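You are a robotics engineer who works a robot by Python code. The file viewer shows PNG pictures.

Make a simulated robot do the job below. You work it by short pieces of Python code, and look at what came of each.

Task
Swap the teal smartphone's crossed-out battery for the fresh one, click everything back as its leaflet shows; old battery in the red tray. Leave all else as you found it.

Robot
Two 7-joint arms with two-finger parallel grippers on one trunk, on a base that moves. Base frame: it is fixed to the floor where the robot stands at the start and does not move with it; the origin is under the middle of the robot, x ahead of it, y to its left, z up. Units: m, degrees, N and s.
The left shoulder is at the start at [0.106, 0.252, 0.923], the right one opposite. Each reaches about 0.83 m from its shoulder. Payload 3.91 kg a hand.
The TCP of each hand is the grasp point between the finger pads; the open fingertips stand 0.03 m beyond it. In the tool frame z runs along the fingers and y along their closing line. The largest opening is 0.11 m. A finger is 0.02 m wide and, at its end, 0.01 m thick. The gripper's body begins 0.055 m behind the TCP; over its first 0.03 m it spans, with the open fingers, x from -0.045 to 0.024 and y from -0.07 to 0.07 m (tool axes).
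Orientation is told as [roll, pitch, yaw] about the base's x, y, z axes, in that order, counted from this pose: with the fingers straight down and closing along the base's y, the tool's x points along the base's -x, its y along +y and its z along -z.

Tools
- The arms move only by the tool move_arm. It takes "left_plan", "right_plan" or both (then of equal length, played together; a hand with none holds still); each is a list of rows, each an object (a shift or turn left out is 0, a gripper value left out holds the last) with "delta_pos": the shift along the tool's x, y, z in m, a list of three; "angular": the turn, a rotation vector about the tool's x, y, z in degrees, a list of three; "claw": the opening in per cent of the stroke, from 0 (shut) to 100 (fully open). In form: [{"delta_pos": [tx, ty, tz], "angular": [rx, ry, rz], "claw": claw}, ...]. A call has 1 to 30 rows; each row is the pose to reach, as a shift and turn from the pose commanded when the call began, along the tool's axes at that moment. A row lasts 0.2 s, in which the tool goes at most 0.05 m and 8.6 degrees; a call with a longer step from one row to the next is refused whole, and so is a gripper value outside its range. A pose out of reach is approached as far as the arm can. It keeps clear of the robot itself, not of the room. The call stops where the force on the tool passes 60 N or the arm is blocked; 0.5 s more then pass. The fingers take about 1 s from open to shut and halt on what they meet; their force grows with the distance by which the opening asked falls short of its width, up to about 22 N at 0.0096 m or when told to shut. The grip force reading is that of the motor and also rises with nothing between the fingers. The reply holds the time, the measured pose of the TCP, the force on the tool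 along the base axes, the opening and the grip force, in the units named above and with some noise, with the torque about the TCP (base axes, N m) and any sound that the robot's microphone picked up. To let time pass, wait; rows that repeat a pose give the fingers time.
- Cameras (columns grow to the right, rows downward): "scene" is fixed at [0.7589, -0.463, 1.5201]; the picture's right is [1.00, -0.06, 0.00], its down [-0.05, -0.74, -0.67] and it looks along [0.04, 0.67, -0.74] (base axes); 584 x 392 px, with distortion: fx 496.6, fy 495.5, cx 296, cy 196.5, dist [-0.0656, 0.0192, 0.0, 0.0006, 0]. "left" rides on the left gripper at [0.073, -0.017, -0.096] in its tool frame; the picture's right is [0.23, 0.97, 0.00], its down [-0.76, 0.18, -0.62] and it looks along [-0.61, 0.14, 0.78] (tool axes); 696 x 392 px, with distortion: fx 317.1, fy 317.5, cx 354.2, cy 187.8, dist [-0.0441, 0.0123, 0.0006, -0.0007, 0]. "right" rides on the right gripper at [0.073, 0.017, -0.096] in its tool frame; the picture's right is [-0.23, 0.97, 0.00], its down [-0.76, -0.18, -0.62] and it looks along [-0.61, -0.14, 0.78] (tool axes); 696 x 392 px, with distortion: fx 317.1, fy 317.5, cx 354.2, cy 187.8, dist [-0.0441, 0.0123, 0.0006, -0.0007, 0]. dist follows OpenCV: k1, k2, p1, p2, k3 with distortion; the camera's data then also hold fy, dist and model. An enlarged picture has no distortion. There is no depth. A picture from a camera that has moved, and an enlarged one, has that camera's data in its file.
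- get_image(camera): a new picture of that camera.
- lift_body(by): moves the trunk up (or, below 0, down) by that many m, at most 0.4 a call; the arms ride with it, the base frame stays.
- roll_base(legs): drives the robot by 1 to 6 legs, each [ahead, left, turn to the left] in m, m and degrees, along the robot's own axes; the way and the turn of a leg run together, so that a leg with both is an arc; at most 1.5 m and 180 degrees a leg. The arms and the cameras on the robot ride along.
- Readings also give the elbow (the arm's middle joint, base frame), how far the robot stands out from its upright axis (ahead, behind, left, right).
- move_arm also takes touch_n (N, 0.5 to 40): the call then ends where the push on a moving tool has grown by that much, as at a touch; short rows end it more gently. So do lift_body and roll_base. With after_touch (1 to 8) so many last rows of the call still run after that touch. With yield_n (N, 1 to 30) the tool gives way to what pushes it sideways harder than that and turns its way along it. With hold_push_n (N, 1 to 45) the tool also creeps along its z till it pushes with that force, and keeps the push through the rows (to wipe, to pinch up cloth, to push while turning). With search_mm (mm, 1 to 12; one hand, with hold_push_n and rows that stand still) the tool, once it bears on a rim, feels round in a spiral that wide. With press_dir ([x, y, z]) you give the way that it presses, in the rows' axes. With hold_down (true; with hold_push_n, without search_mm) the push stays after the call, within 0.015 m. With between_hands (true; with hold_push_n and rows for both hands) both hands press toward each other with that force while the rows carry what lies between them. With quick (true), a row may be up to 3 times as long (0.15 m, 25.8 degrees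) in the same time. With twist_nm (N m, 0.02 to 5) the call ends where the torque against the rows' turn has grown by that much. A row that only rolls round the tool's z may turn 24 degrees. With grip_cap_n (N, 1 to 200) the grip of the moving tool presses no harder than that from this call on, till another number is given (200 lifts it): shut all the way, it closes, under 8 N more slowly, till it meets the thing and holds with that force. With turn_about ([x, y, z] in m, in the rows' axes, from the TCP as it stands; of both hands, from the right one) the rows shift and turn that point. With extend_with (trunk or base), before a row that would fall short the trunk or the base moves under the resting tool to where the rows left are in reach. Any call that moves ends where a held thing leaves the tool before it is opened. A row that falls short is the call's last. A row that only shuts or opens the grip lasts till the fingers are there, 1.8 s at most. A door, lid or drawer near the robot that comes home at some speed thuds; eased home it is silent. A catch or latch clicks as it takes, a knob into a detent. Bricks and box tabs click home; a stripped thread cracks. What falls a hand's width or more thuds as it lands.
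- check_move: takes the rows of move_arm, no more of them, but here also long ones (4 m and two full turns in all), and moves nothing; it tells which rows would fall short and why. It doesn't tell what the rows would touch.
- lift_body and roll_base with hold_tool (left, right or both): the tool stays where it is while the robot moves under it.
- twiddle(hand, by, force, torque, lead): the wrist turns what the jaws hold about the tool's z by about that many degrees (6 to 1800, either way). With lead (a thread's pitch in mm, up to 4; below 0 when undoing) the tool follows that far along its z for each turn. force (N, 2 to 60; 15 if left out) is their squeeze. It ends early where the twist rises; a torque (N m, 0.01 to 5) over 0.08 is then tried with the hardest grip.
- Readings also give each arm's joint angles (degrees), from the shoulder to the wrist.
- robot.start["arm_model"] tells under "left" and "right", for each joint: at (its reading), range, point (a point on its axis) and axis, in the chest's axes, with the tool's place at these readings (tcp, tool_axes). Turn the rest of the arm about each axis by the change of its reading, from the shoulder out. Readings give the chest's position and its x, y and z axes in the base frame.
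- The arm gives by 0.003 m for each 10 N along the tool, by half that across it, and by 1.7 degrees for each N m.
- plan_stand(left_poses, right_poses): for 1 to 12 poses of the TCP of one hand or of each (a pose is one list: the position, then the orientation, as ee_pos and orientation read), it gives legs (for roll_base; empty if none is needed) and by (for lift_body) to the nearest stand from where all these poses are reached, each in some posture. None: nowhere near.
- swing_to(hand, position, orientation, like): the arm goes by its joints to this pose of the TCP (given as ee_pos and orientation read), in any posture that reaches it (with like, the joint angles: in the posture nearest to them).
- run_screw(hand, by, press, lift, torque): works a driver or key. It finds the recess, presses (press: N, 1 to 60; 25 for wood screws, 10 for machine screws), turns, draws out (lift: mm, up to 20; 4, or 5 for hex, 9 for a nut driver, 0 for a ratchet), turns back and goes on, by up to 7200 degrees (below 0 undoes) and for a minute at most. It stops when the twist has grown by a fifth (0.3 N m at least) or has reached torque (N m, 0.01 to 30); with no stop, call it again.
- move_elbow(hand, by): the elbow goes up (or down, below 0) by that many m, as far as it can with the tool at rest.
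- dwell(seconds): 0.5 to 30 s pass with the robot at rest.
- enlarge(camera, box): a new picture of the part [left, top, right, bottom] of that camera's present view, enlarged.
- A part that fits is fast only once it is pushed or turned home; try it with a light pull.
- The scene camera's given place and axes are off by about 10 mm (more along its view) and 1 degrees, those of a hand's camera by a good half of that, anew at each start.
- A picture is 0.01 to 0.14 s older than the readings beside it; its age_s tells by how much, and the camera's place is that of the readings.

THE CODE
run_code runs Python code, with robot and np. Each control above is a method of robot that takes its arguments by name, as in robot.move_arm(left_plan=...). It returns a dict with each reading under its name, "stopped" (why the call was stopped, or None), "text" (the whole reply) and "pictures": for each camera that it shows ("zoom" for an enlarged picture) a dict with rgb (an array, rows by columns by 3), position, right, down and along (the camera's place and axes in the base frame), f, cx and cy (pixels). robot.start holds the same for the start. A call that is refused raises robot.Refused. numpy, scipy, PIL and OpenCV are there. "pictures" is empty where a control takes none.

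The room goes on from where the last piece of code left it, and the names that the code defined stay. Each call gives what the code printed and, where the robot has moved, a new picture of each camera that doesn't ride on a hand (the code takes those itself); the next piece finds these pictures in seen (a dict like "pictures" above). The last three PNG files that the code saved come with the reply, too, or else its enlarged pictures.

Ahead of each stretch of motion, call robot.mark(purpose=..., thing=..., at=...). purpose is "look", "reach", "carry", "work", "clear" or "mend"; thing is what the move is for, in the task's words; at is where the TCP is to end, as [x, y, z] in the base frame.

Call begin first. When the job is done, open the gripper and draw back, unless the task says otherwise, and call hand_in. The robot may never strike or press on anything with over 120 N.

Request:
begin()

```text
The code runs in /workdir/runs/start0.
time: 0.0
left_ee_pos: [0.5482, 0.1765, 1.029]
left_orientation: [0.0, -0.1, 0.1]
left_contact_force: [0.1, 0.0, 0.4]
left_moment: [-0.02, -0.04, -0.03]
left_width: 0.1101
left_finger_force: 0.0
left_joint angles: [159.8, 28.6, -83.3, 77.3, -67.2, 115.2, -124.6]
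left_elbow: [0.3685, 0.3847, 1.079]
right_ee_pos: [0.5424, -0.2421, 0.993]
right_orientation: [0.0, -0.1, 0.0]
right_contact_force: [-0.3, 0.3, 0.2]
right_moment: [-0.03, 0.01, 0.0]
right_width: 0.1104
right_finger_force: 0.2
right_joint angles: [154.8, 39.9, -81.1, 86.7, 109.2, -115.2, 52.6]
right_elbow: [0.353, -0.4435, 1.0441]
trunk travel left (down, up): [-0.184, 0.331]
robot x, y, heading: [-0.0002, 0.0036, -0.0]
stands out: [0.6, 0.324, 0.457, 0.516]
chest position: [0.0916, -0.0008, 0.9366]
chest axes: [[0.7667, 0.0, -0.642], [0.0, 1.0, 0.0], [0.642, 0.0, 0.7667]]
at 0 s; pictures: scene
```

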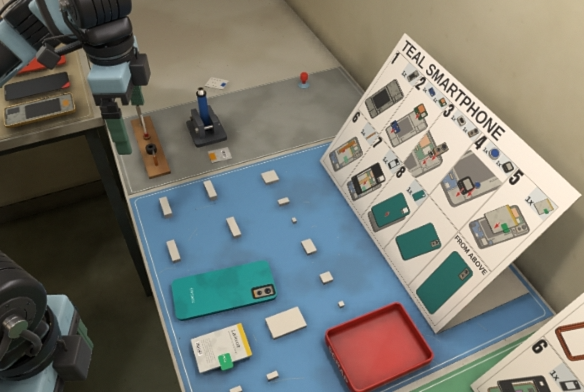

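```python
from PIL import Image
import json
def sv(p,name,scale=1):
    im=Image.fromarray(p['rgb'])
    if scale!=1: im=im.resize((int(im.width*scale),int(im.height*scale)),Image.LANCZOS)
    im.save(name)
print(robot.start.keys())
r=robot.enlarge(camera='scene',box=[315,25,584,340]); print(r['text']); z=r['pictures']['zoom']; print(z['rgb'].shape,{k:v for k,v in z.items() if k!='rgb'}); sv(z,'a.png',2)
r=robot.get_image(camera='left'); sv(r['pictures']['left'],'b.png',1.5);print({k:v for k,v in r['pictures']['left'].items() if k!='rgb'})
r=robot.get_image(camera='right'); sv(r['pictures']['right'],'c.png',1.5)
print(robot.start['arm_model'])
```

```text
dict_keys(['stopped', 'text', 'time', 'left_ee_pos', 'left_orientation', 'left_contact_force', 'left_moment', 'left_width', 'left_finger_force', 'left_joint angles', 'left_elbow', 'right_ee_pos', 'right_orientation', 'right_contact_force', 'right_moment', 'right_width', 'right_finger_force', 'right_joint angles', 'right_elbow', 'trunk travel left (down, up)', 'robot x, y, heading', 'stands out', 'chest position', 'chest axes', 'pictures', 'arm_model'])
1.21 times; it has an f, cx and cy of its own
(391, 584, 3) {'position': array([ 0.7589, -0.463 ,  1.5201]), 'right': array([ 0.9981, -0.0609,  0.    ]), 'down': array([-0.0453, -0.7429, -0.6679]), 'along': array([ 0.0407,  0.6667, -0.7442]), 'f': 600.0, 'cx': 212.6, 'cy': 213.2, 'age_s': 0.123}
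{'position': array([0.4763, 0.1596, 1.1248]), 'right': array([-2.253e-01,  9.743e-01,  5.000e-04]), 'down': array([0.7626, 0.1759, 0.6225]), 'along': array([ 0.6063,  0.1407, -0.7827]), 'f': 317.1, 'cx': 354.2, 'cy': 187.8, 'fy': 317.5, 'dist': array([-0.0441,  0.0123,  0.0006, -0.0007,  0.    ]), 'model': 'radial', 'age_s': 0.029}
{'left': {'at': [159.76, 28.64, -83.33, 77.28, -67.15, 115.16, -124.63], 'range': [[-66.0, 170.0], [-23.0, 147.0], [-147.0, 147.0], [2.0, 144.0], [-164.0, 164.0], [-115.0, 115.0], [-172.0, 172.0]], 'point': [[0.02, 0.182, 0.0], [0.02, 0.252, 0.0], [0.0503, 0.2998, 0.0822], [0.1227, 0.3853, 0.2887], [0.1432, 0.3319, 0.374], [0.1685, 0.1763, 0.5111], [0.2038, 0.1763, 0.4689]], 'axis': [[0.0, -1.0, 0.0], [-0.9382, 0.0, 0.346], [-0.3037, -0.4793, -0.8235], [0.9511, -0.1019, -0.2914], [-0.1213, 0.7448, -0.6562], [0.631, 0.5682, 0.5283], [-0.642, 0.0001, 0.7667]], 'slides': [False, False, False, False, False, False, False], 'tcp': [0.2905, 0.1763, 0.3654], 'tool_axes': [[-0.7667, 0.0001, -0.642], [0.0001, 1.0, 0.0], [0.642, -0.0001, -0.7667]]}, 'right': {'at': [154.84, 39.91, -81.07, 86.7, 109.21, -115.17, 52.65], 'range': [[-66.0, 170.0], [-23.0, 147.0], [-147.0, 147.0], [2.0, 144.0], [-164.0, 164.0], [-115.0, 115.0], [-172.0, 172.0]], 'point': [[0.02, -0.182, 0.0], [0.02, -0.252, 0.0], [0.0526, -0.3161, 0.0693], [0.1324, -0.4428, 0.2502], [0.1564, -0.3926, 0.3366], [0.1872, -0.2423, 0.4784], [0.2226, -0.2423, 0.4363]], 'axis': [[0.0, -1.0, 0.0], [0.9051, 0.0, -0.4251], [0.3261, -0.6416, 0.6943], [-0.9365, -0.1191, 0.3298], [0.1474, 0.7195, 0.6786], [0.6086, -0.6069, 0.5113], [0.643, -0.0004, -0.7659]], 'slides': [False, False, False, False, False, False, False], 'tcp': [0.3094, -0.2424, 0.3329], 'tool_axes': [[-0.7659, 0.0001, -0.643], [0.0004, 1.0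, -0.0002], [0.643, -0.0004, -0.7659]]}}
at 0 s; pictures: a.png, b.png, c.png
```

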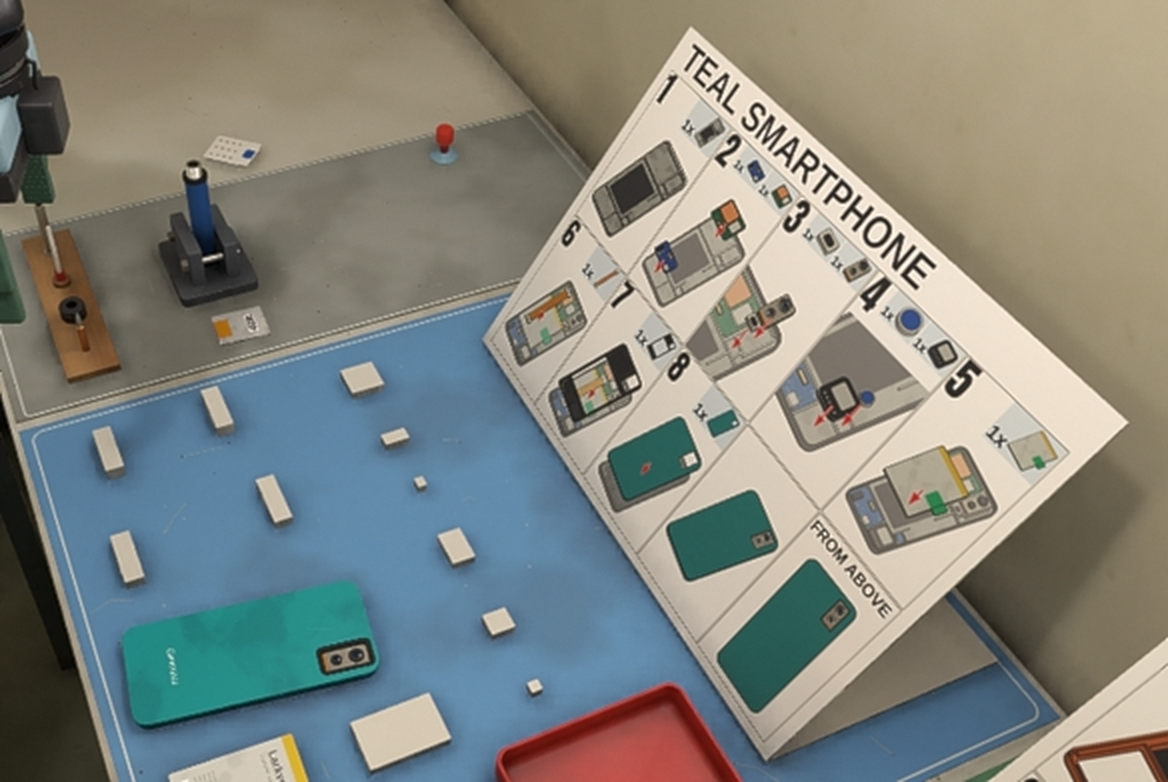

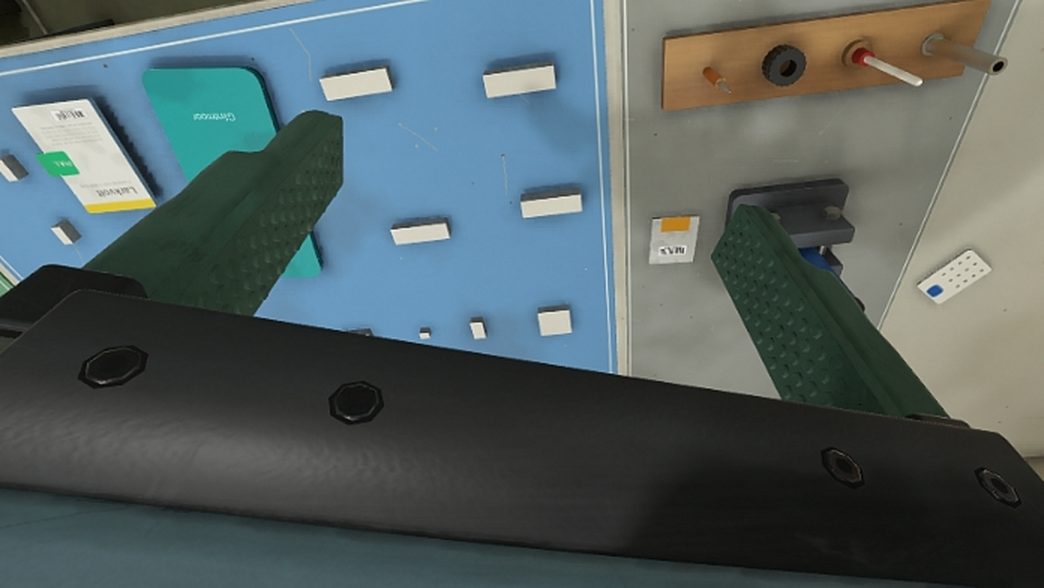

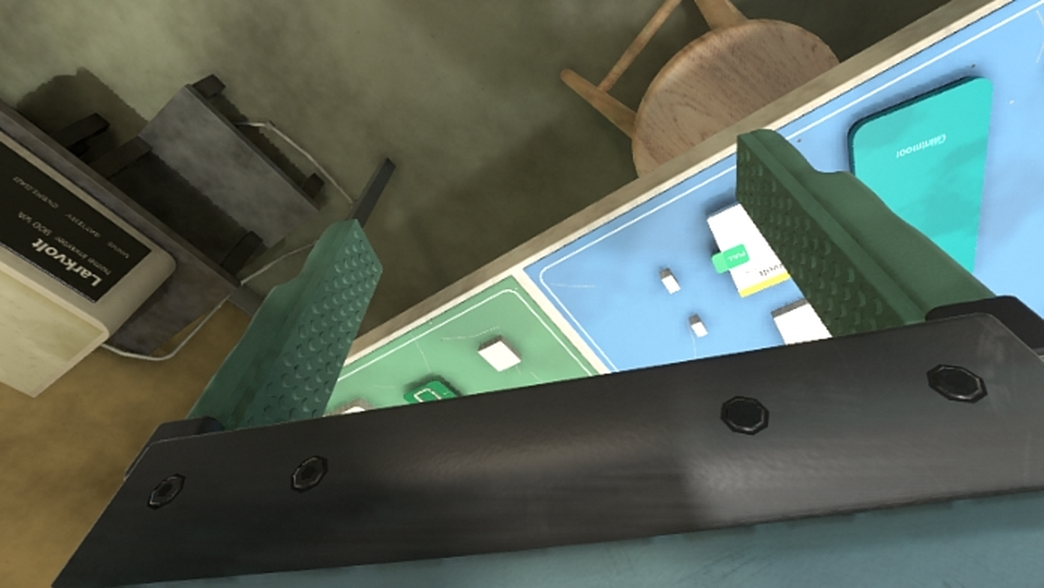

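```python
def zoom(cam,box,name=None,scale=2):
    r=robot.enlarge(camera=cam,box=[float(b) for b in box]); z=r['pictures']['zoom']
    if name: sv(z,name,scale)
    return z
z=zoom('scene',[320,105,420,205],'a.png')
z=zoom('scene',[345,145,445,245],'b.png')
z=zoom('scene',[460,165,560,255],'c.png')
```

```text
at 0 s; pictures: a.png, b.png, c.png
```

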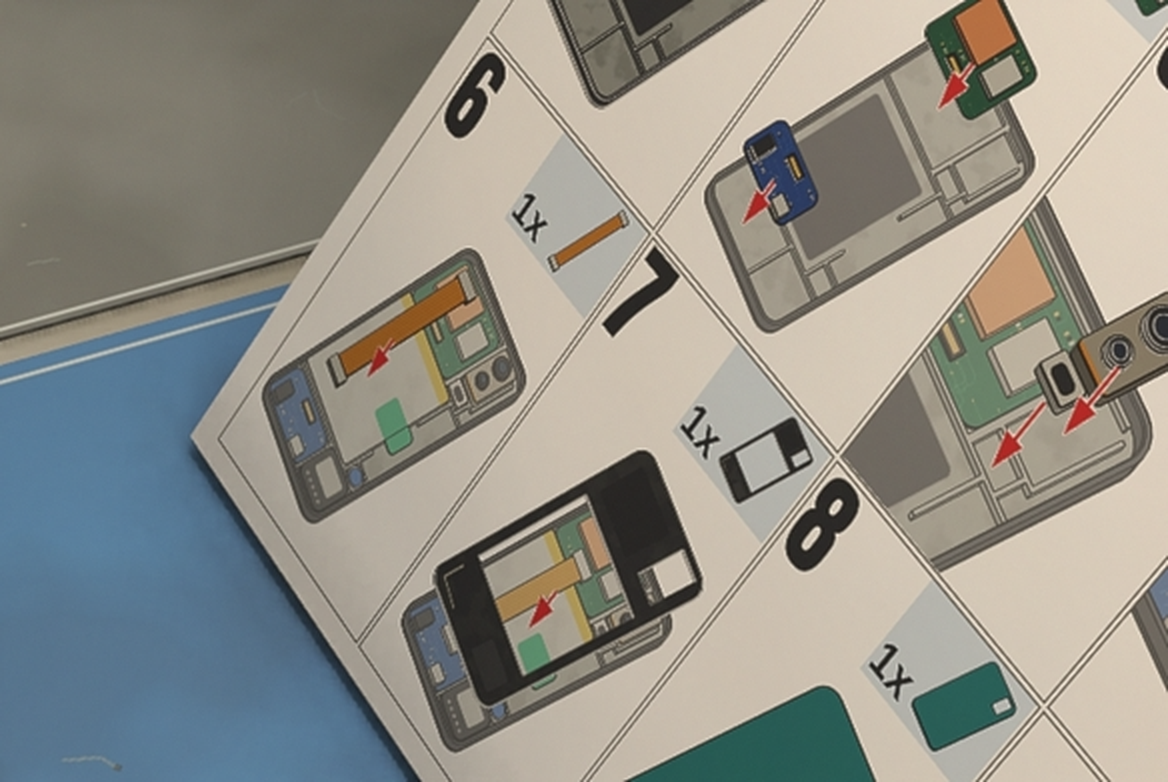

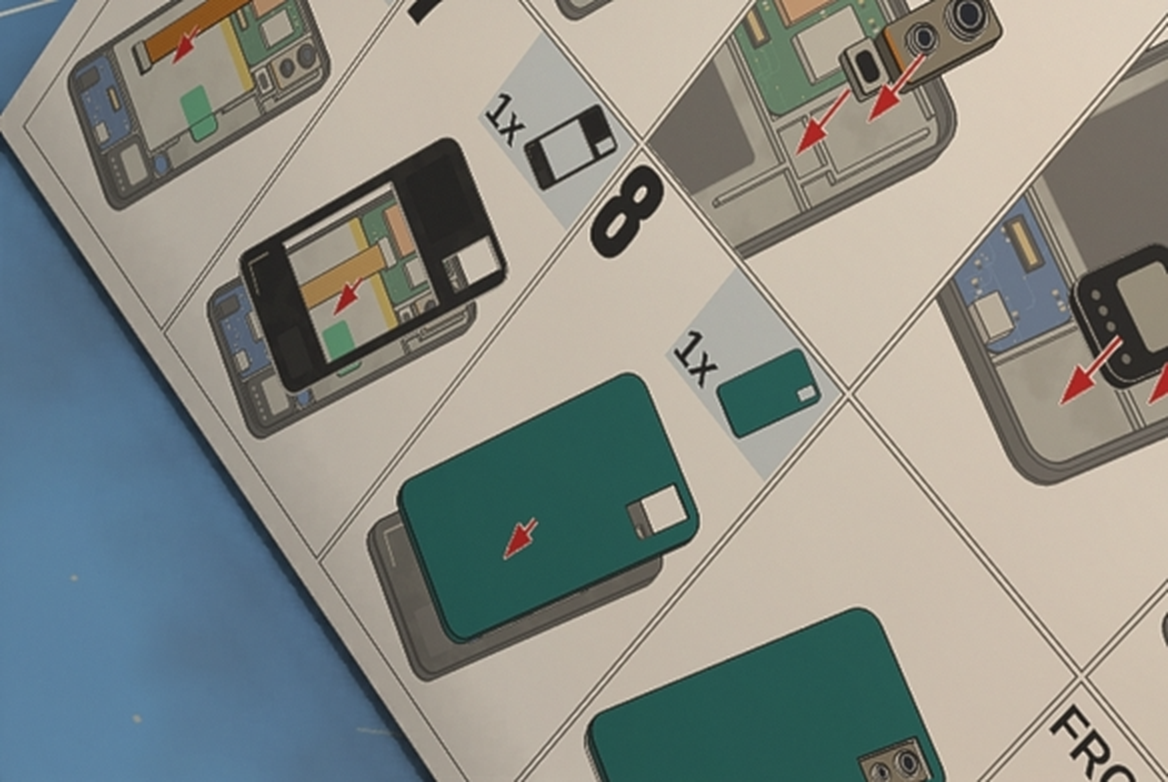

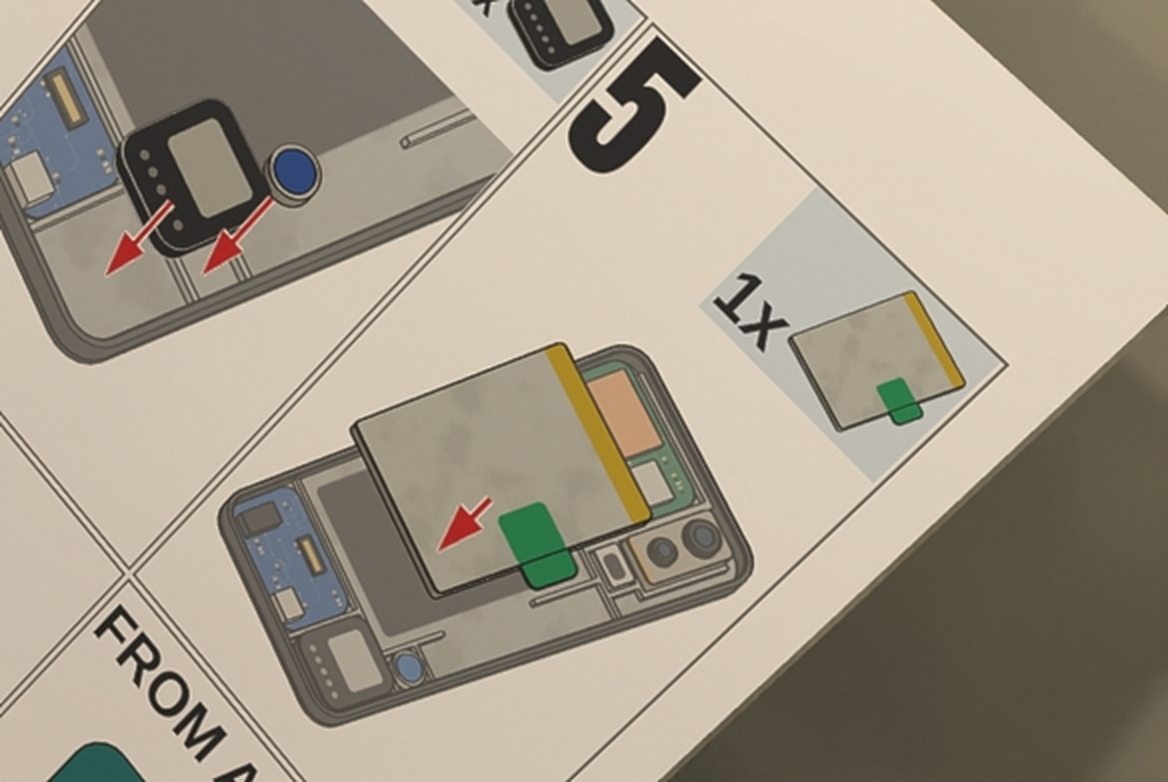

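```python
zp=zoom('scene',[160,245,290,330],'a.png')
zb=zoom('scene',[175,300,315,392],'b.png')
zz=zoom('scene',[145,160,345,300],'c.png')
for z in (zp,zb,zz): print({k:v for k,v in z.items() if k!='rgb'}, z['rgb'].shape)
```

```text
{'position': array([ 0.7589, -0.463 ,  1.5201]), 'right': array([ 0.9981, -0.0609,  0.    ]), 'down': array([-0.0453, -0.7429, -0.6679]), 'along': array([ 0.0407,  0.6667, -0.7442]), 'f': 2207.1, 'cx': 610.5, 'cy': -212.7, 'age_s': 0.123} (391, 584, 3)
{'position': array([ 0.7589, -0.463 ,  1.5201]), 'right': array([ 0.9981, -0.0609,  0.    ]), 'down': array([-0.0453, -0.7429, -0.6679]), 'along': array([ 0.0407,  0.6667, -0.7442]), 'f': 2043.0, 'cx': 505.0, 'cy': -427.1, 'age_s': 0.123} (391, 584, 3)
{'position': array([ 0.7589, -0.463 ,  1.5201]), 'right': array([ 0.9981, -0.0609,  0.    ]), 'down': array([-0.0453, -0.7429, -0.6679]), 'along': array([ 0.0407,  0.6667, -0.7442]), 'f': 1373.5, 'cx': 434.8, 'cy': 101.7, 'age_s': 0.123} (391, 584, 3)
at 0 s; pictures: a.png, b.png, c.png
```

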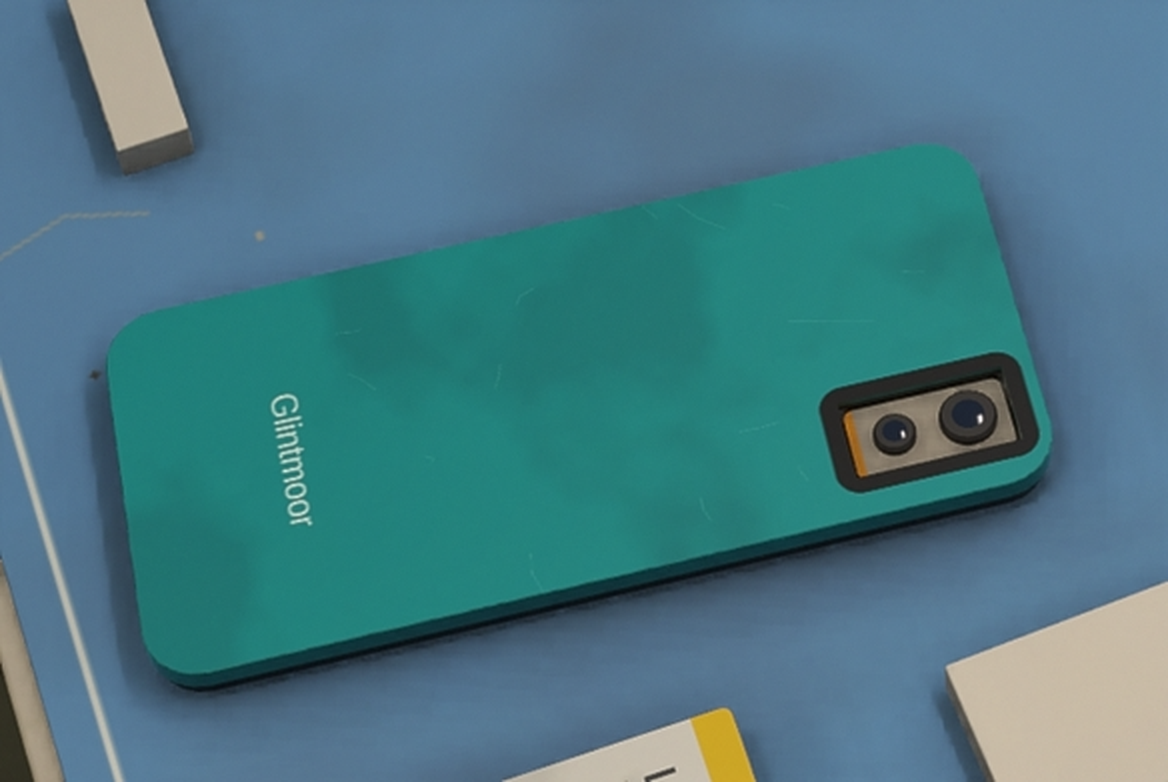

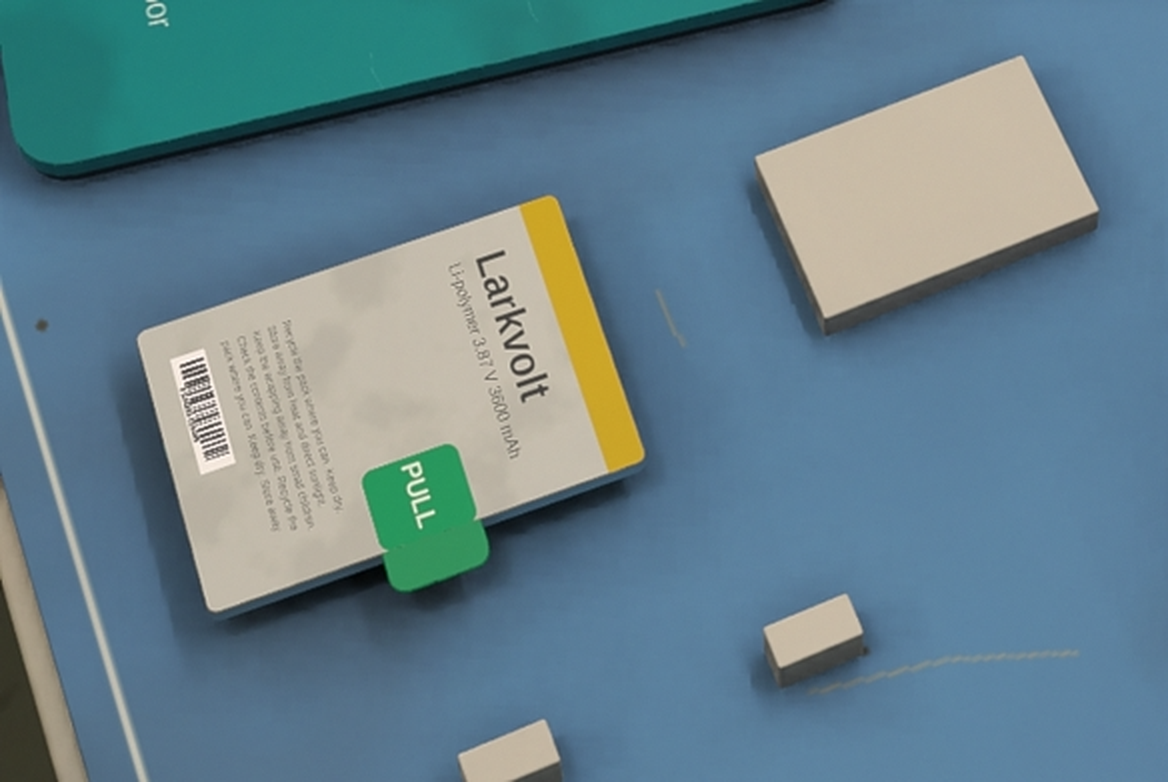

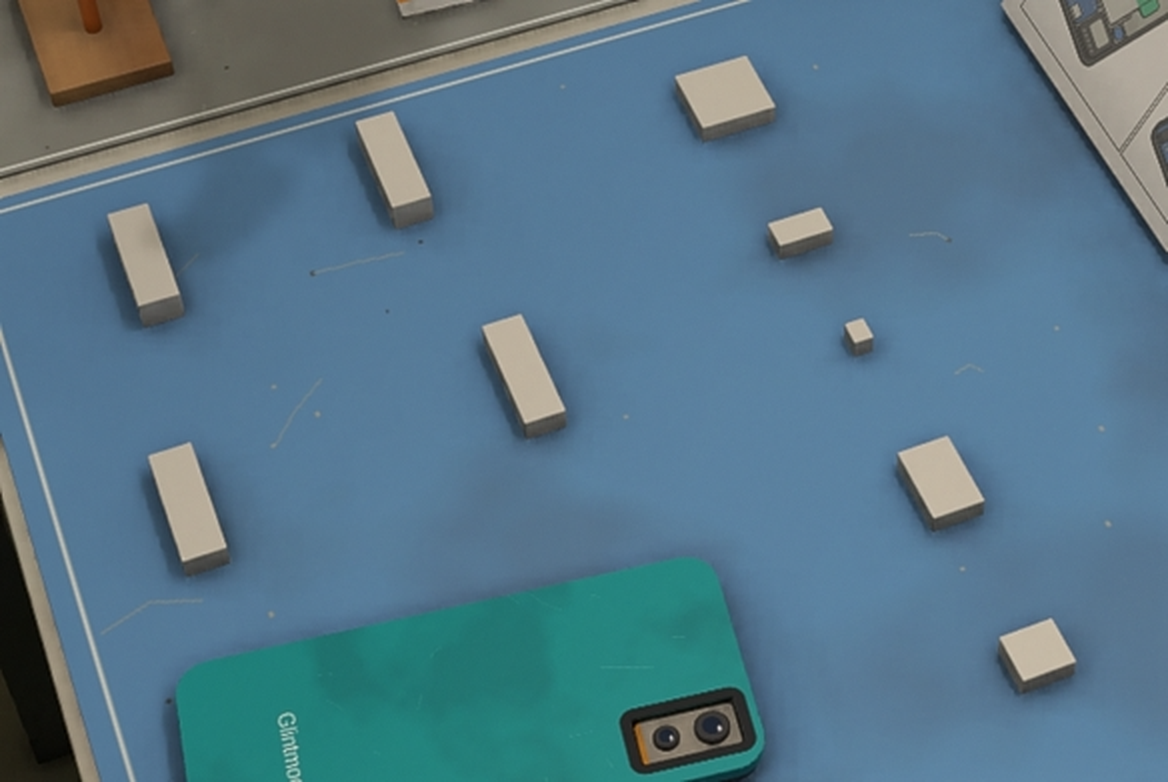

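```python
import cv2
from scipy.spatial.transform import Rotation as Rot
def ray(p,u,v):
    if 'dist' in p and p.get('dist') is not None:
        K=np.array([[p['f'],0,p['cx']],[0,p.get('fy',p['f']),p['cy']],[0,0,1.]])
        x,y=cv2.undistortPoints(np.array([[[u,v]]],float),K,np.array(p['dist'],float))[0,0]
    else:
        x=(u-p['cx'])/p['f']; y=(v-p['cy'])/p['f']
    d=np.array(p['along'])+x*np.array(p['right'])+y*np.array(p['down'])
    return np.array(p['position'],float),d/np.linalg.norm(d)
def onz(p,u,v,z):
    o,d=ray(p,u,v); return o+d*(z-o[2])/d[2]
def proj(p,X):
    X=np.array(X,float)-p['position']
    c=np.array([X@p['right'],X@p['down'],X@p['along']]); x,y=c[0]/c[2],c[1]/c[2]
    if 'dist' in p and p.get('dist') is not None:
        k1,k2,p1,p2,k3=p['dist']; r2=x*x+y*y; s=1+k1*r2+k2*r2**2+k3*r2**3
        x,y=x*s+2*p1*x*y+p2*(r2+2*x*x), y*s+p1*(r2+2*y*y)+2*p2*x*y
    return np.array([p['cx']+p['f']*x,p['cy']+p.get('fy',p['f'])*y])
def tri(rays):
    A=np.zeros((3,3));b=np.zeros(3)
    for o,d in rays:
        M=np.eye(3)-np.outer(d,d);A+=M;b+=M@o
    X=np.linalg.solve(A,b)
    return X,[round(float(np.linalg.norm(np.cross(X-o,d)))*1000,1) for o,d in rays]
np.set_printoptions(precision=4,suppress=True)
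L0=robot.get_image(camera='left')['pictures']['left']
R0=robot.get_image(camera='right')['pictures']['right']
S0=robot.get_image(camera='scene')['pictures']['scene']
zl1=zoom('left',[0,25,230,190],'a.png',1.6)
zl2=zoom('left',[195,25,400,235],'b.png',1.6)
zr1=zoom('right',[430,40,696,240],'c.png',1.6)
for z in (zl1,zl2,zr1): print({k:v for k,v in z.items() if k!='rgb'}, z['rgb'].shape)
```

```text
{'position': array([0.4763, 0.1596, 1.1248]), 'right': array([-0.2253,  0.9743,  0.0005]), 'down': array([0.7626, 0.1759, 0.6225]), 'along': array([ 0.6063,  0.1407, -0.7827]), 'f': 720.0, 'cx': 865.4, 'cy': 384.5, 'age_s': 0.029} (390, 696, 3)
{'position': array([0.4763, 0.1596, 1.1248]), 'right': array([-0.2253,  0.9743,  0.0005]), 'down': array([0.7626, 0.1759, 0.6225]), 'along': array([ 0.6063,  0.1407, -0.7827]), 'f': 578.2, 'cx': 453.6, 'cy': 302.6, 'age_s': 0.029} (390, 696, 3)
{'position': array([ 0.4689, -0.2244,  1.0885]), 'right': array([ 0.2271,  0.9739, -0.0017]), 'down': array([ 0.7606, -0.1762,  0.6249]), 'along': array([ 0.6082, -0.1432, -0.7807]), 'f': 593.5, 'cx': -17.7, 'cy': 288.4, 'age_s': 0.018} (390, 696, 3)
at 0 s; pictures: a.png, b.png, c.png
```

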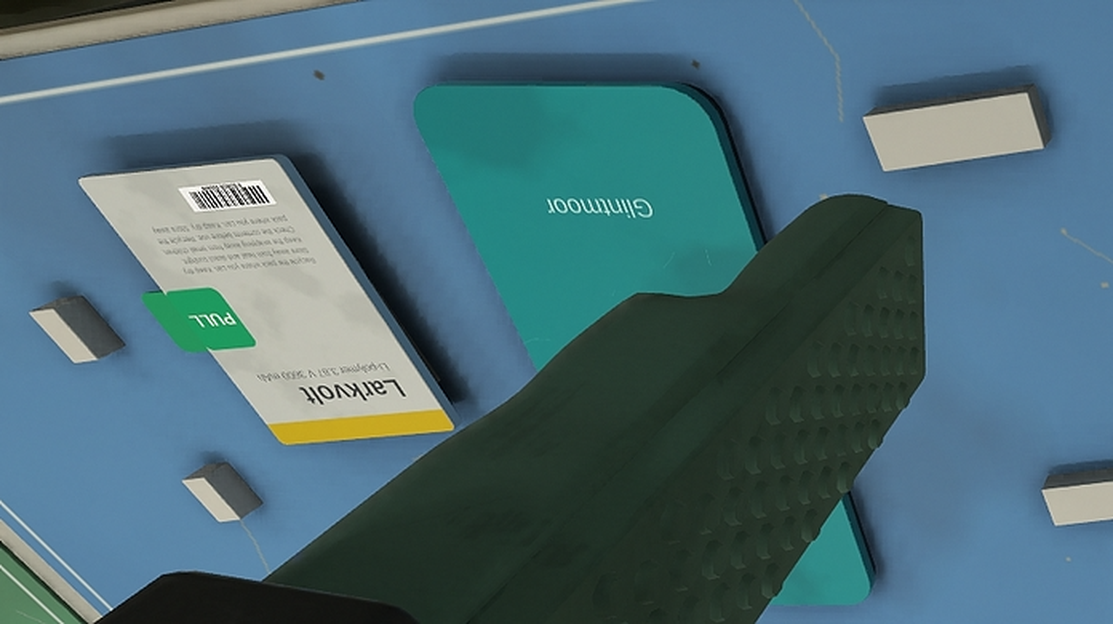

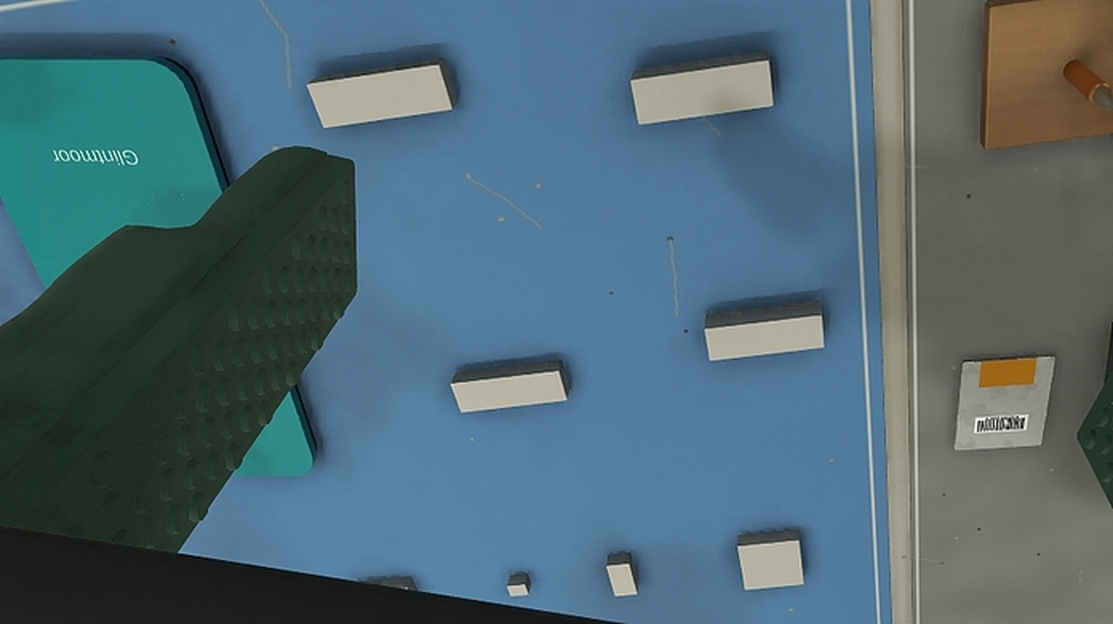

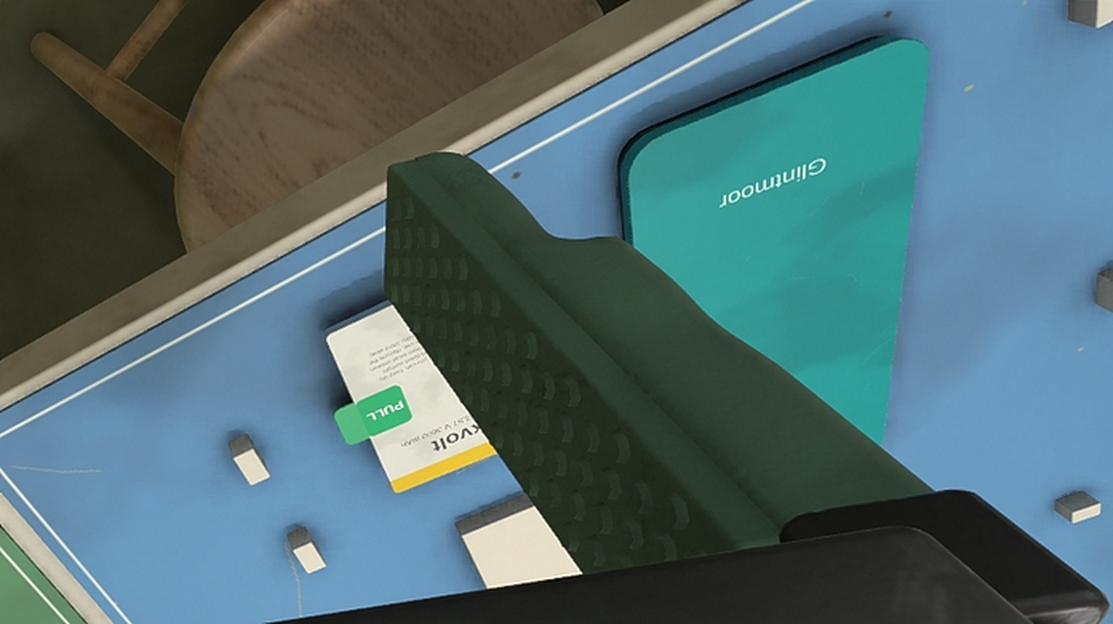

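```python
def px(u,v,s): return ((u+0.5)/s-0.5,(v+0.5)/s-0.5)
obs={
'A':[(zp,95,375,2),(zl1,696,64,1.6),(zr1,888,14,1.6)],
'B':[(zb,41,325,2),(zl1,319,75,1.6),(zr1,516,175,1.6)],
'C':[(zp,260,237,2),(zl1,824,196,1.6),(zr1,968,88,1.6)],
'batY-':[(zb,647,461,2),(zl1,284,445,1.6),(zr1,395,494,1.6)],
'batB-':[(zb,210,614,2),(zl1,77,177,1.6),(zr1,325,336,1.6)],
'batY+':[(zb,554,193,2),(zl1,456,429,1.6)],
'batB+':[(zb,136,332,2),(zl1,275,157,1.6)],
'r1a':[(zz,148,455,2),(zl2,440,63,1.6)],
'r1b':[(zz,191,442,2),(zl2,452,109,1.6)],
'r1c':[(zz,227,548,2),(zl2,324,128,1.6)],
'r1d':[(zz,183,561,2),(zl2,307,84,1.6)],
'r2a':[(zz,482,326,2),(zl2,560,371,1.6)],
'r2b':[(zz,521,314,2),(zl2,566,400,1.6)],
'r2c':[(zz,566,412,2),(zl2,461,412,1.6)],
'r2d':[(zz,525,424,2),(zl2,451,384,1.6)],
'r3a':[(zz,108,214,2),(zl2,770,58,1.6)],
'r3b':[(zz,148,203,2),(zl2,774,105,1.6)],
'r3c':[(zz,180,295,2),(zl2,639,125,1.6)],
'r3d':[(zz,138,306,2),(zl2,631,80,1.6)],
'r4a':[(zz,355,122,2),(zl2,821,315,1.6)],
'r4b':[(zz,393,112,2),(zl2,824,347,1.6)],
'r4c':[(zz,431,196,2),(zl2,710,361,1.6)],
'r4d':[(zz,392,207,2),(zl2,705,329,1.6)],
'D':[(zz,312,273,2),(zl2,670,238,1.6)],
'E':[(zz,420,241,2),(zl2,686,331,1.6)],
'F':[(zz,387,311,2),(zl2,611,293,1.6)],
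'G':[(zz,626,417,2),(zl2,472,439,1.6)],
'H':[(zz,317,414,2),(zl2,501,219,1.6)],
'I':[(zz,816,67,2),(zl2,791,610,1.6)],
}
for k,o in obs.items():
    rs=[ray(p,*px(u,v,s)) for p,u,v,s in o]
    print(k,*tri(rs), tri(rs[1:]) if len(rs)>2 else '')
```

```text
A [ 0.5839 -0.0014  0.8072] [12.6, 6.8, 7.7] (array([0.5889, 0.0046, 0.8074]), [2.1, 2.1])
B [ 0.6083 -0.0963  0.8072] [13.9, 6.8, 9.0] (array([ 0.6133, -0.0896,  0.8083]), [2.2, 2.2])
C [0.6113 0.0281 0.8071] [12.3, 6.9, 7.2] (array([0.6163, 0.0341, 0.8073]), [2.0, 2.0])
batY- [ 0.7207 -0.1322  0.8185] [15.0, 6.9, 9.6] (array([ 0.7244, -0.1247,  0.8215]), [2.0, 2.0])
batB- [ 0.6453 -0.157   0.8185] [14.6, 6.3, 9.9] (array([ 0.6494, -0.1495,  0.8208]), [2.4, 2.4])
batY+ [ 0.7027 -0.0827  0.8114] [9.5, 9.5] 
batB+ [ 0.6261 -0.108   0.8115] [8.9, 8.9] 
r1a [0.5662 0.0846 0.8095] [8.1, 8.1] 
r1b [0.5795 0.089  0.81  ] [8.2, 8.2] 
r1c [0.5952 0.0474 0.809 ] [8.6, 8.6] 
r1d [0.5821 0.0428 0.8092] [8.5, 8.5] 
r2a [0.6706 0.1342 0.8103] [8.7, 8.7] 
r2b [0.6833 0.1382 0.8109] [8.5, 8.5] 
r2c [0.6993 0.0971 0.8093] [9.0, 9.0] 
r2d [0.6863 0.0926 0.8096] [9.1, 9.1] 
r3a [0.5408 0.1862 0.8143] [7.3, 7.3] 
r3b [0.554  0.1907 0.8146] [7.6, 7.6] 
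r3c [0.5698 0.1493 0.8135] [8.1, 8.1] 
r3d [0.5565 0.1447 0.8137] [8.1, 8.1] 
r4a [0.6222 0.2258 0.8162] [7.8, 7.8] 
r4b [0.6351 0.2307 0.8157] [7.8, 7.8] 
r4c [0.6508 0.1901 0.8148] [8.2, 8.2] 
r4d [0.6378 0.1854 0.8149] [8.1, 8.1] 
D [0.6105 0.1666 0.8029] [8.2, 8.2] 
E [0.6464 0.1795 0.8033] [8.3, 8.3] 
F [0.6371 0.1487 0.8024] [8.4, 8.4] 
G [0.7183 0.1007 0.8009] [9.2, 9.2] 
H [0.6172 0.1058 0.8015] [8.6, 8.6] 
I [0.7865 0.2594 0.8031] [9.0, 9.0]
at 0 s; pictures: none, as the robot has not moved
```

```python
za=zoom('right',[565,50,680,135],'a.png',1.6)
zb2=zoom('left',[90,35,205,100],'b.png',1.6)
zc=zoom('scene',[215,255,290,312],'c.png',2)
```

```text
at 0 s; pictures: a.png, b.png, c.png
```

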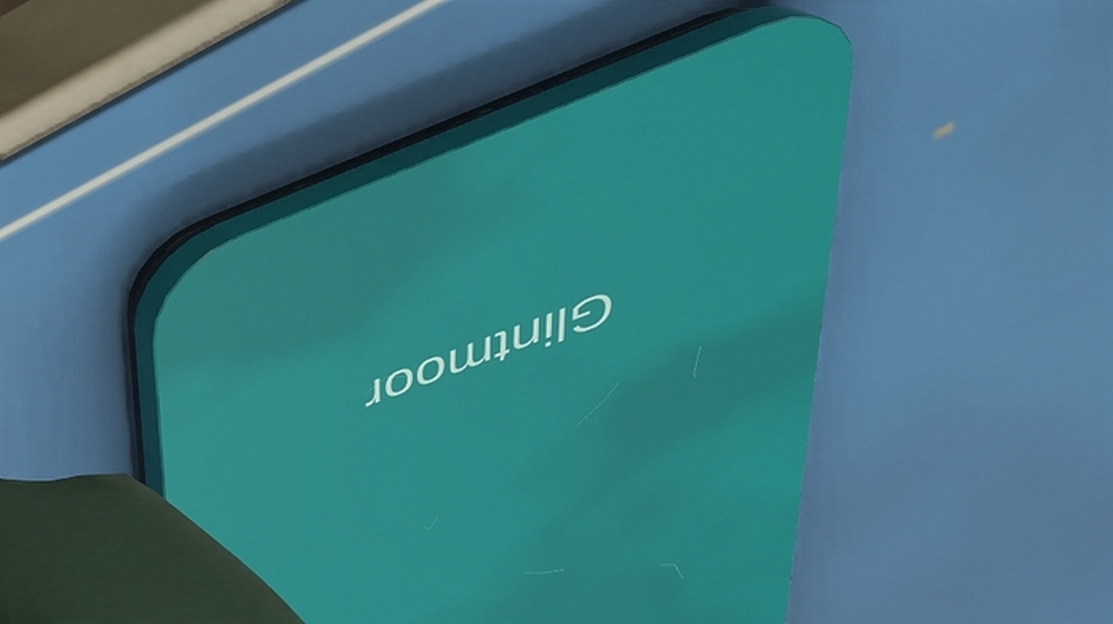

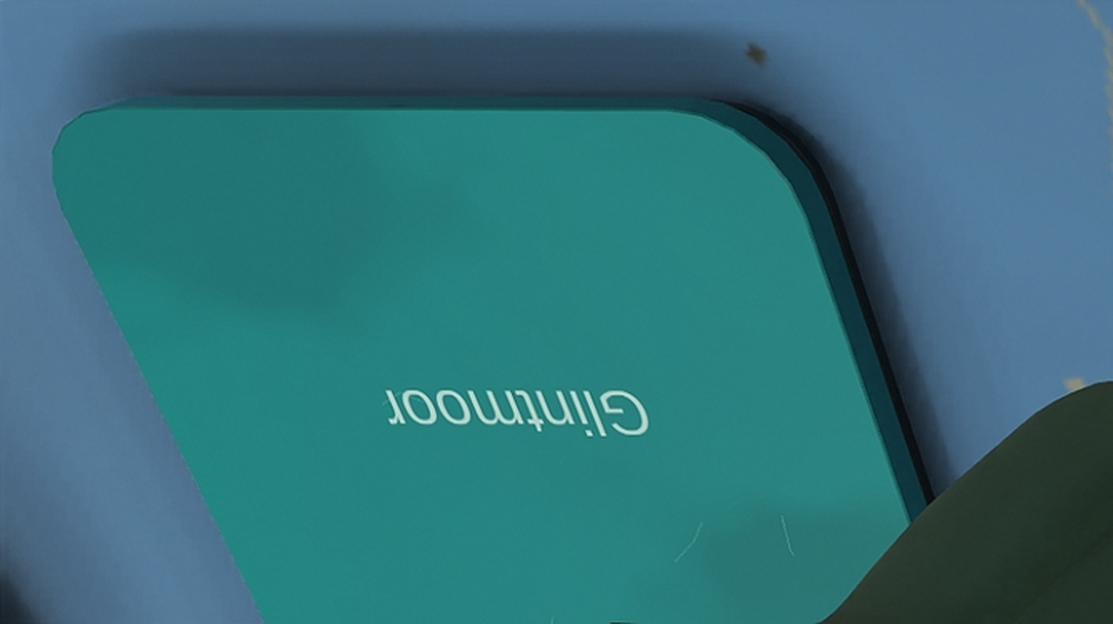

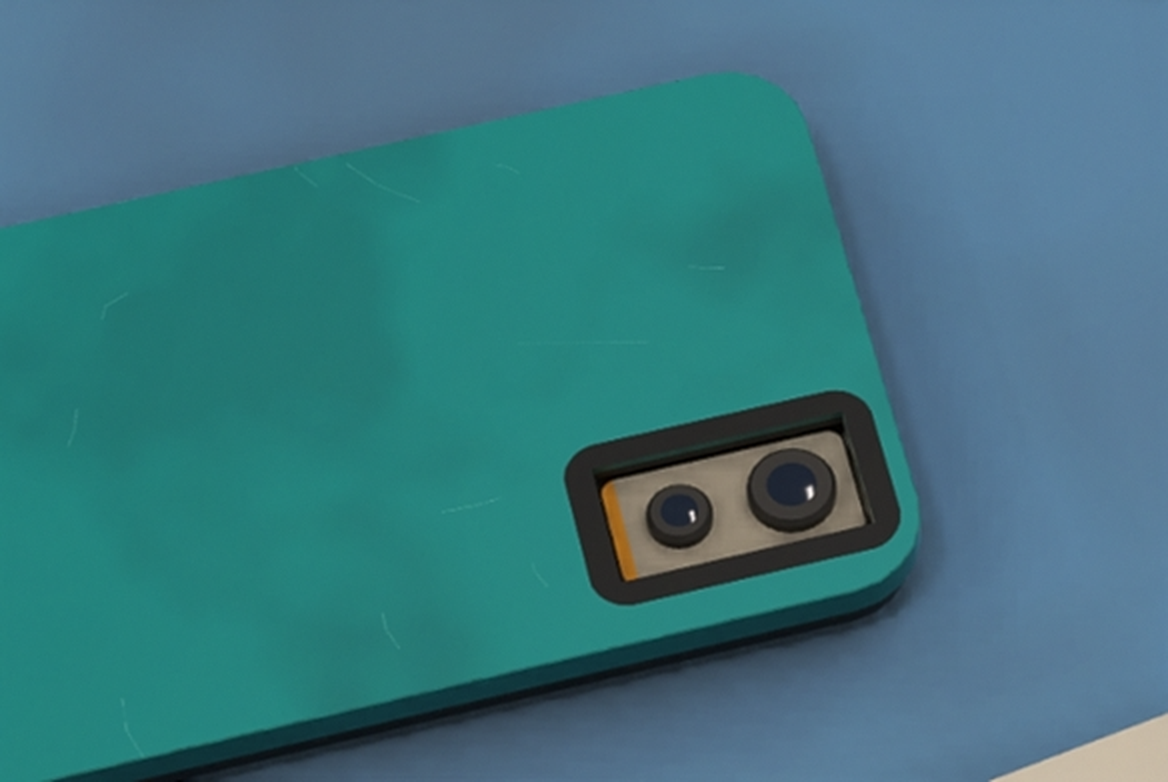

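```python
def Rtool(o):
    return Rot.from_euler('xyz',o,degrees=True).as_matrix()@np.diag([-1.,1,-1])
st=robot.start
fl=zoom('left',[150,55,560,200],'a.png',2)
fr=zoom('right',[180,70,580,200],'b.png',2)
for h,z in (('left',fl),('right',fr)):
    R=Rtool(st[h+'_orientation']);p=np.array(st[h+'_ee_pos'])
    for x in (-.01,.01):
        for y in (-.055,.055):
            print(h,x,y,(proj(z,p+R@np.array([x,y,.03]))+.5)*2-.5)
r=robot.enlarge(camera='left',box=[150,55,560,200]); print(r.keys()); print(r['text'])
r=robot.get_image(camera='left'); print(r.keys()); print(r['text'])
```

```text
left -0.01 -0.055 [282.5784 429.7787]
left -0.01 0.055 [1035.0646  573.4577]
left 0.01 -0.055 [280.6174 291.5836]
left 0.01 0.055 [1095.6512  461.696 ]
right -0.01 -0.055 [253.2568 560.5755]
right -0.01 0.055 [1020.6993  413.2484]
right 0.01 -0.055 [191.0575 447.6498]
right 0.01 0.055 [1021.9753  273.1573]
dict_keys(['stopped', 'text', '1.66 times; it has an f, cx and cy of its own', 'pictures'])
1.66 times; it has an f, cx and cy of its own
dict_keys(['stopped', 'text', 'taken', 'pictures'])
taken
at 0 s; pictures: a.png, b.png
```

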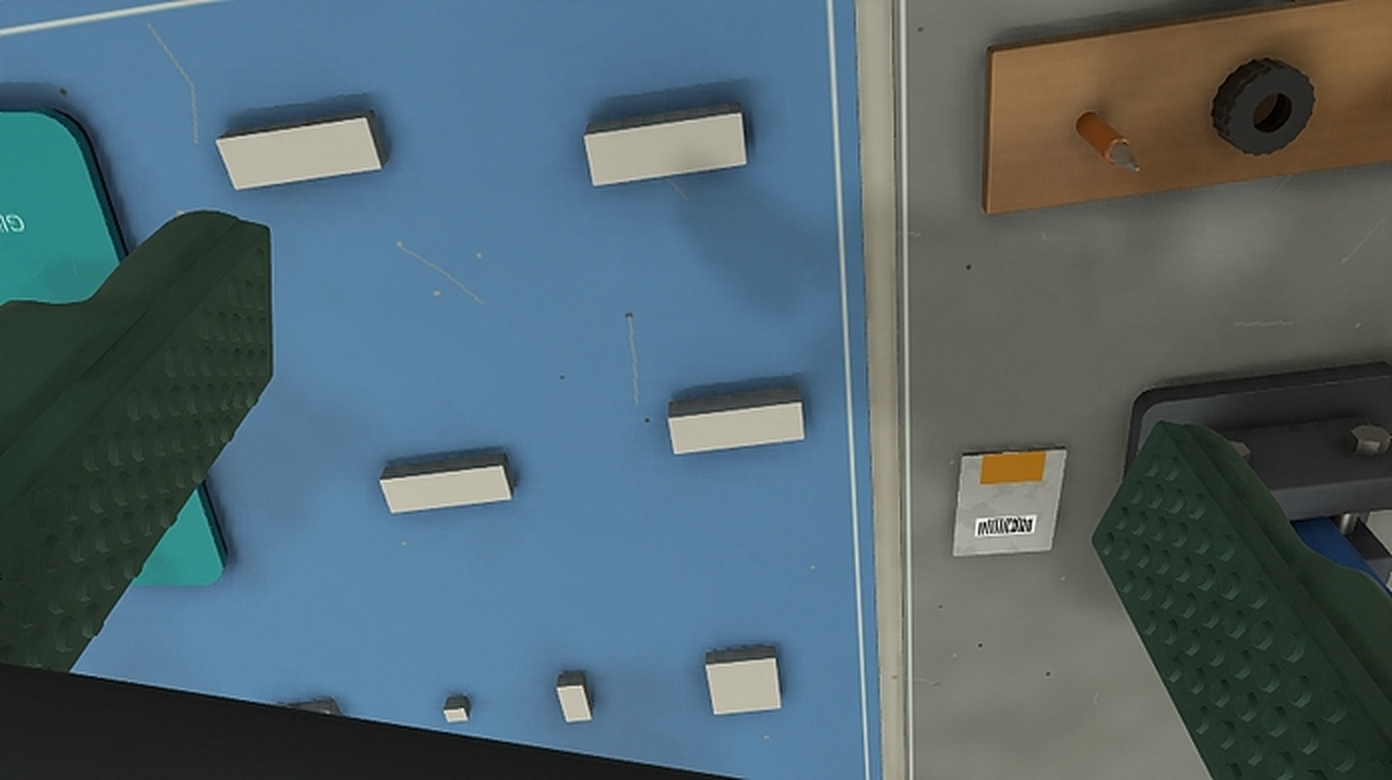

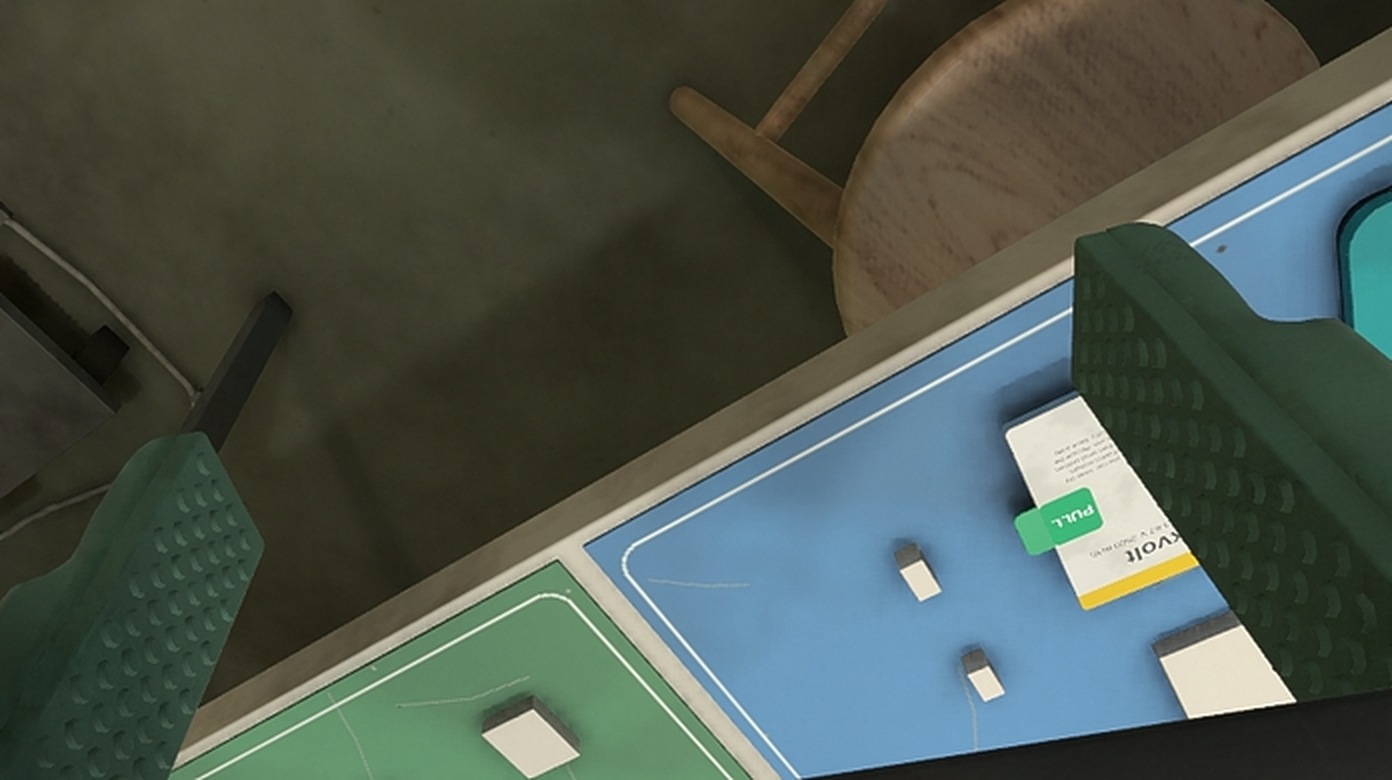

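```python
tips={'left':(fl,[(272,375,-1),(270,227,-1),(1092,540,1),(1160,422,1)]),'right':(fr,[(264,548,-1),(204,433,-1),(1072,386,1),(1075,241,1)])}
for h,(z,pts) in tips.items():
    R=Rtool(st[h+'_orientation']);p=np.array(st[h+'_ee_pos'])
    print(h,'cam in tool',R.T@(z['position']-p),R.T@z['right'],R.T@z['down'],R.T@z['along'])
    for u,v,s in pts:
        o,d=ray(z,*px(u,v,2)); o=R.T@(o-p); d=R.T@d
        print(h,o+d*(s*0.055-o[1])/d[1])
zs=zoom('scene',[70,50,170,170],'a.png',2)
zs2=zoom('scene',[0,280,120,392],'b.png',2)
for h,z in (('left',zs),('right',zs2)):
    R=Rtool(st[h+'_orientation']);p=np.array(st[h+'_ee_pos'])
    for x in (-.01,.01):
        for y in (-.055,.055):
            print(h,x,y,(proj(z,p+R@np.array([x,y,.03]))+.5)*2-.5)
```

```text
left cam in tool [ 0.0718 -0.0168 -0.0959] [ 0.2236  0.9747 -0.0009] [-0.764   0.1746 -0.6212] [-0.6052  0.1396  0.7838]
left [ 0.0004 -0.055   0.0261]
left [ 0.0195 -0.055   0.0264]
left [0.003 0.055 0.021]
left [0.0216 0.055  0.0208]
right cam in tool [ 0.0733  0.0177 -0.0956] [-0.2271  0.9739  0.0021] [-0.7617 -0.1762 -0.6236] [-0.6068 -0.1432  0.7818]
right [-0.0111 -0.055   0.0345]
right [ 0.0093 -0.055   0.035 ]
right [0.0046 0.055  0.0114]
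right [0.0213 0.055  0.0123]
left -0.01 -0.055 [752.0105 636.1005]
left -0.01 0.055 [810.4841 357.0552]
left 0.01 -0.055 [668.859  639.6964]
left 0.01 0.055 [734.6318 360.069 ]
right -0.01 -0.055 [ 663.8115 1088.9468]
right -0.01 0.055 [798.0993 426.04  ]
right 0.01 -0.055 [ 533.8343 1097.4212]
right 0.01 0.055 [684.4761 432.5735]
at 0 s; pictures: a.png, b.png
```

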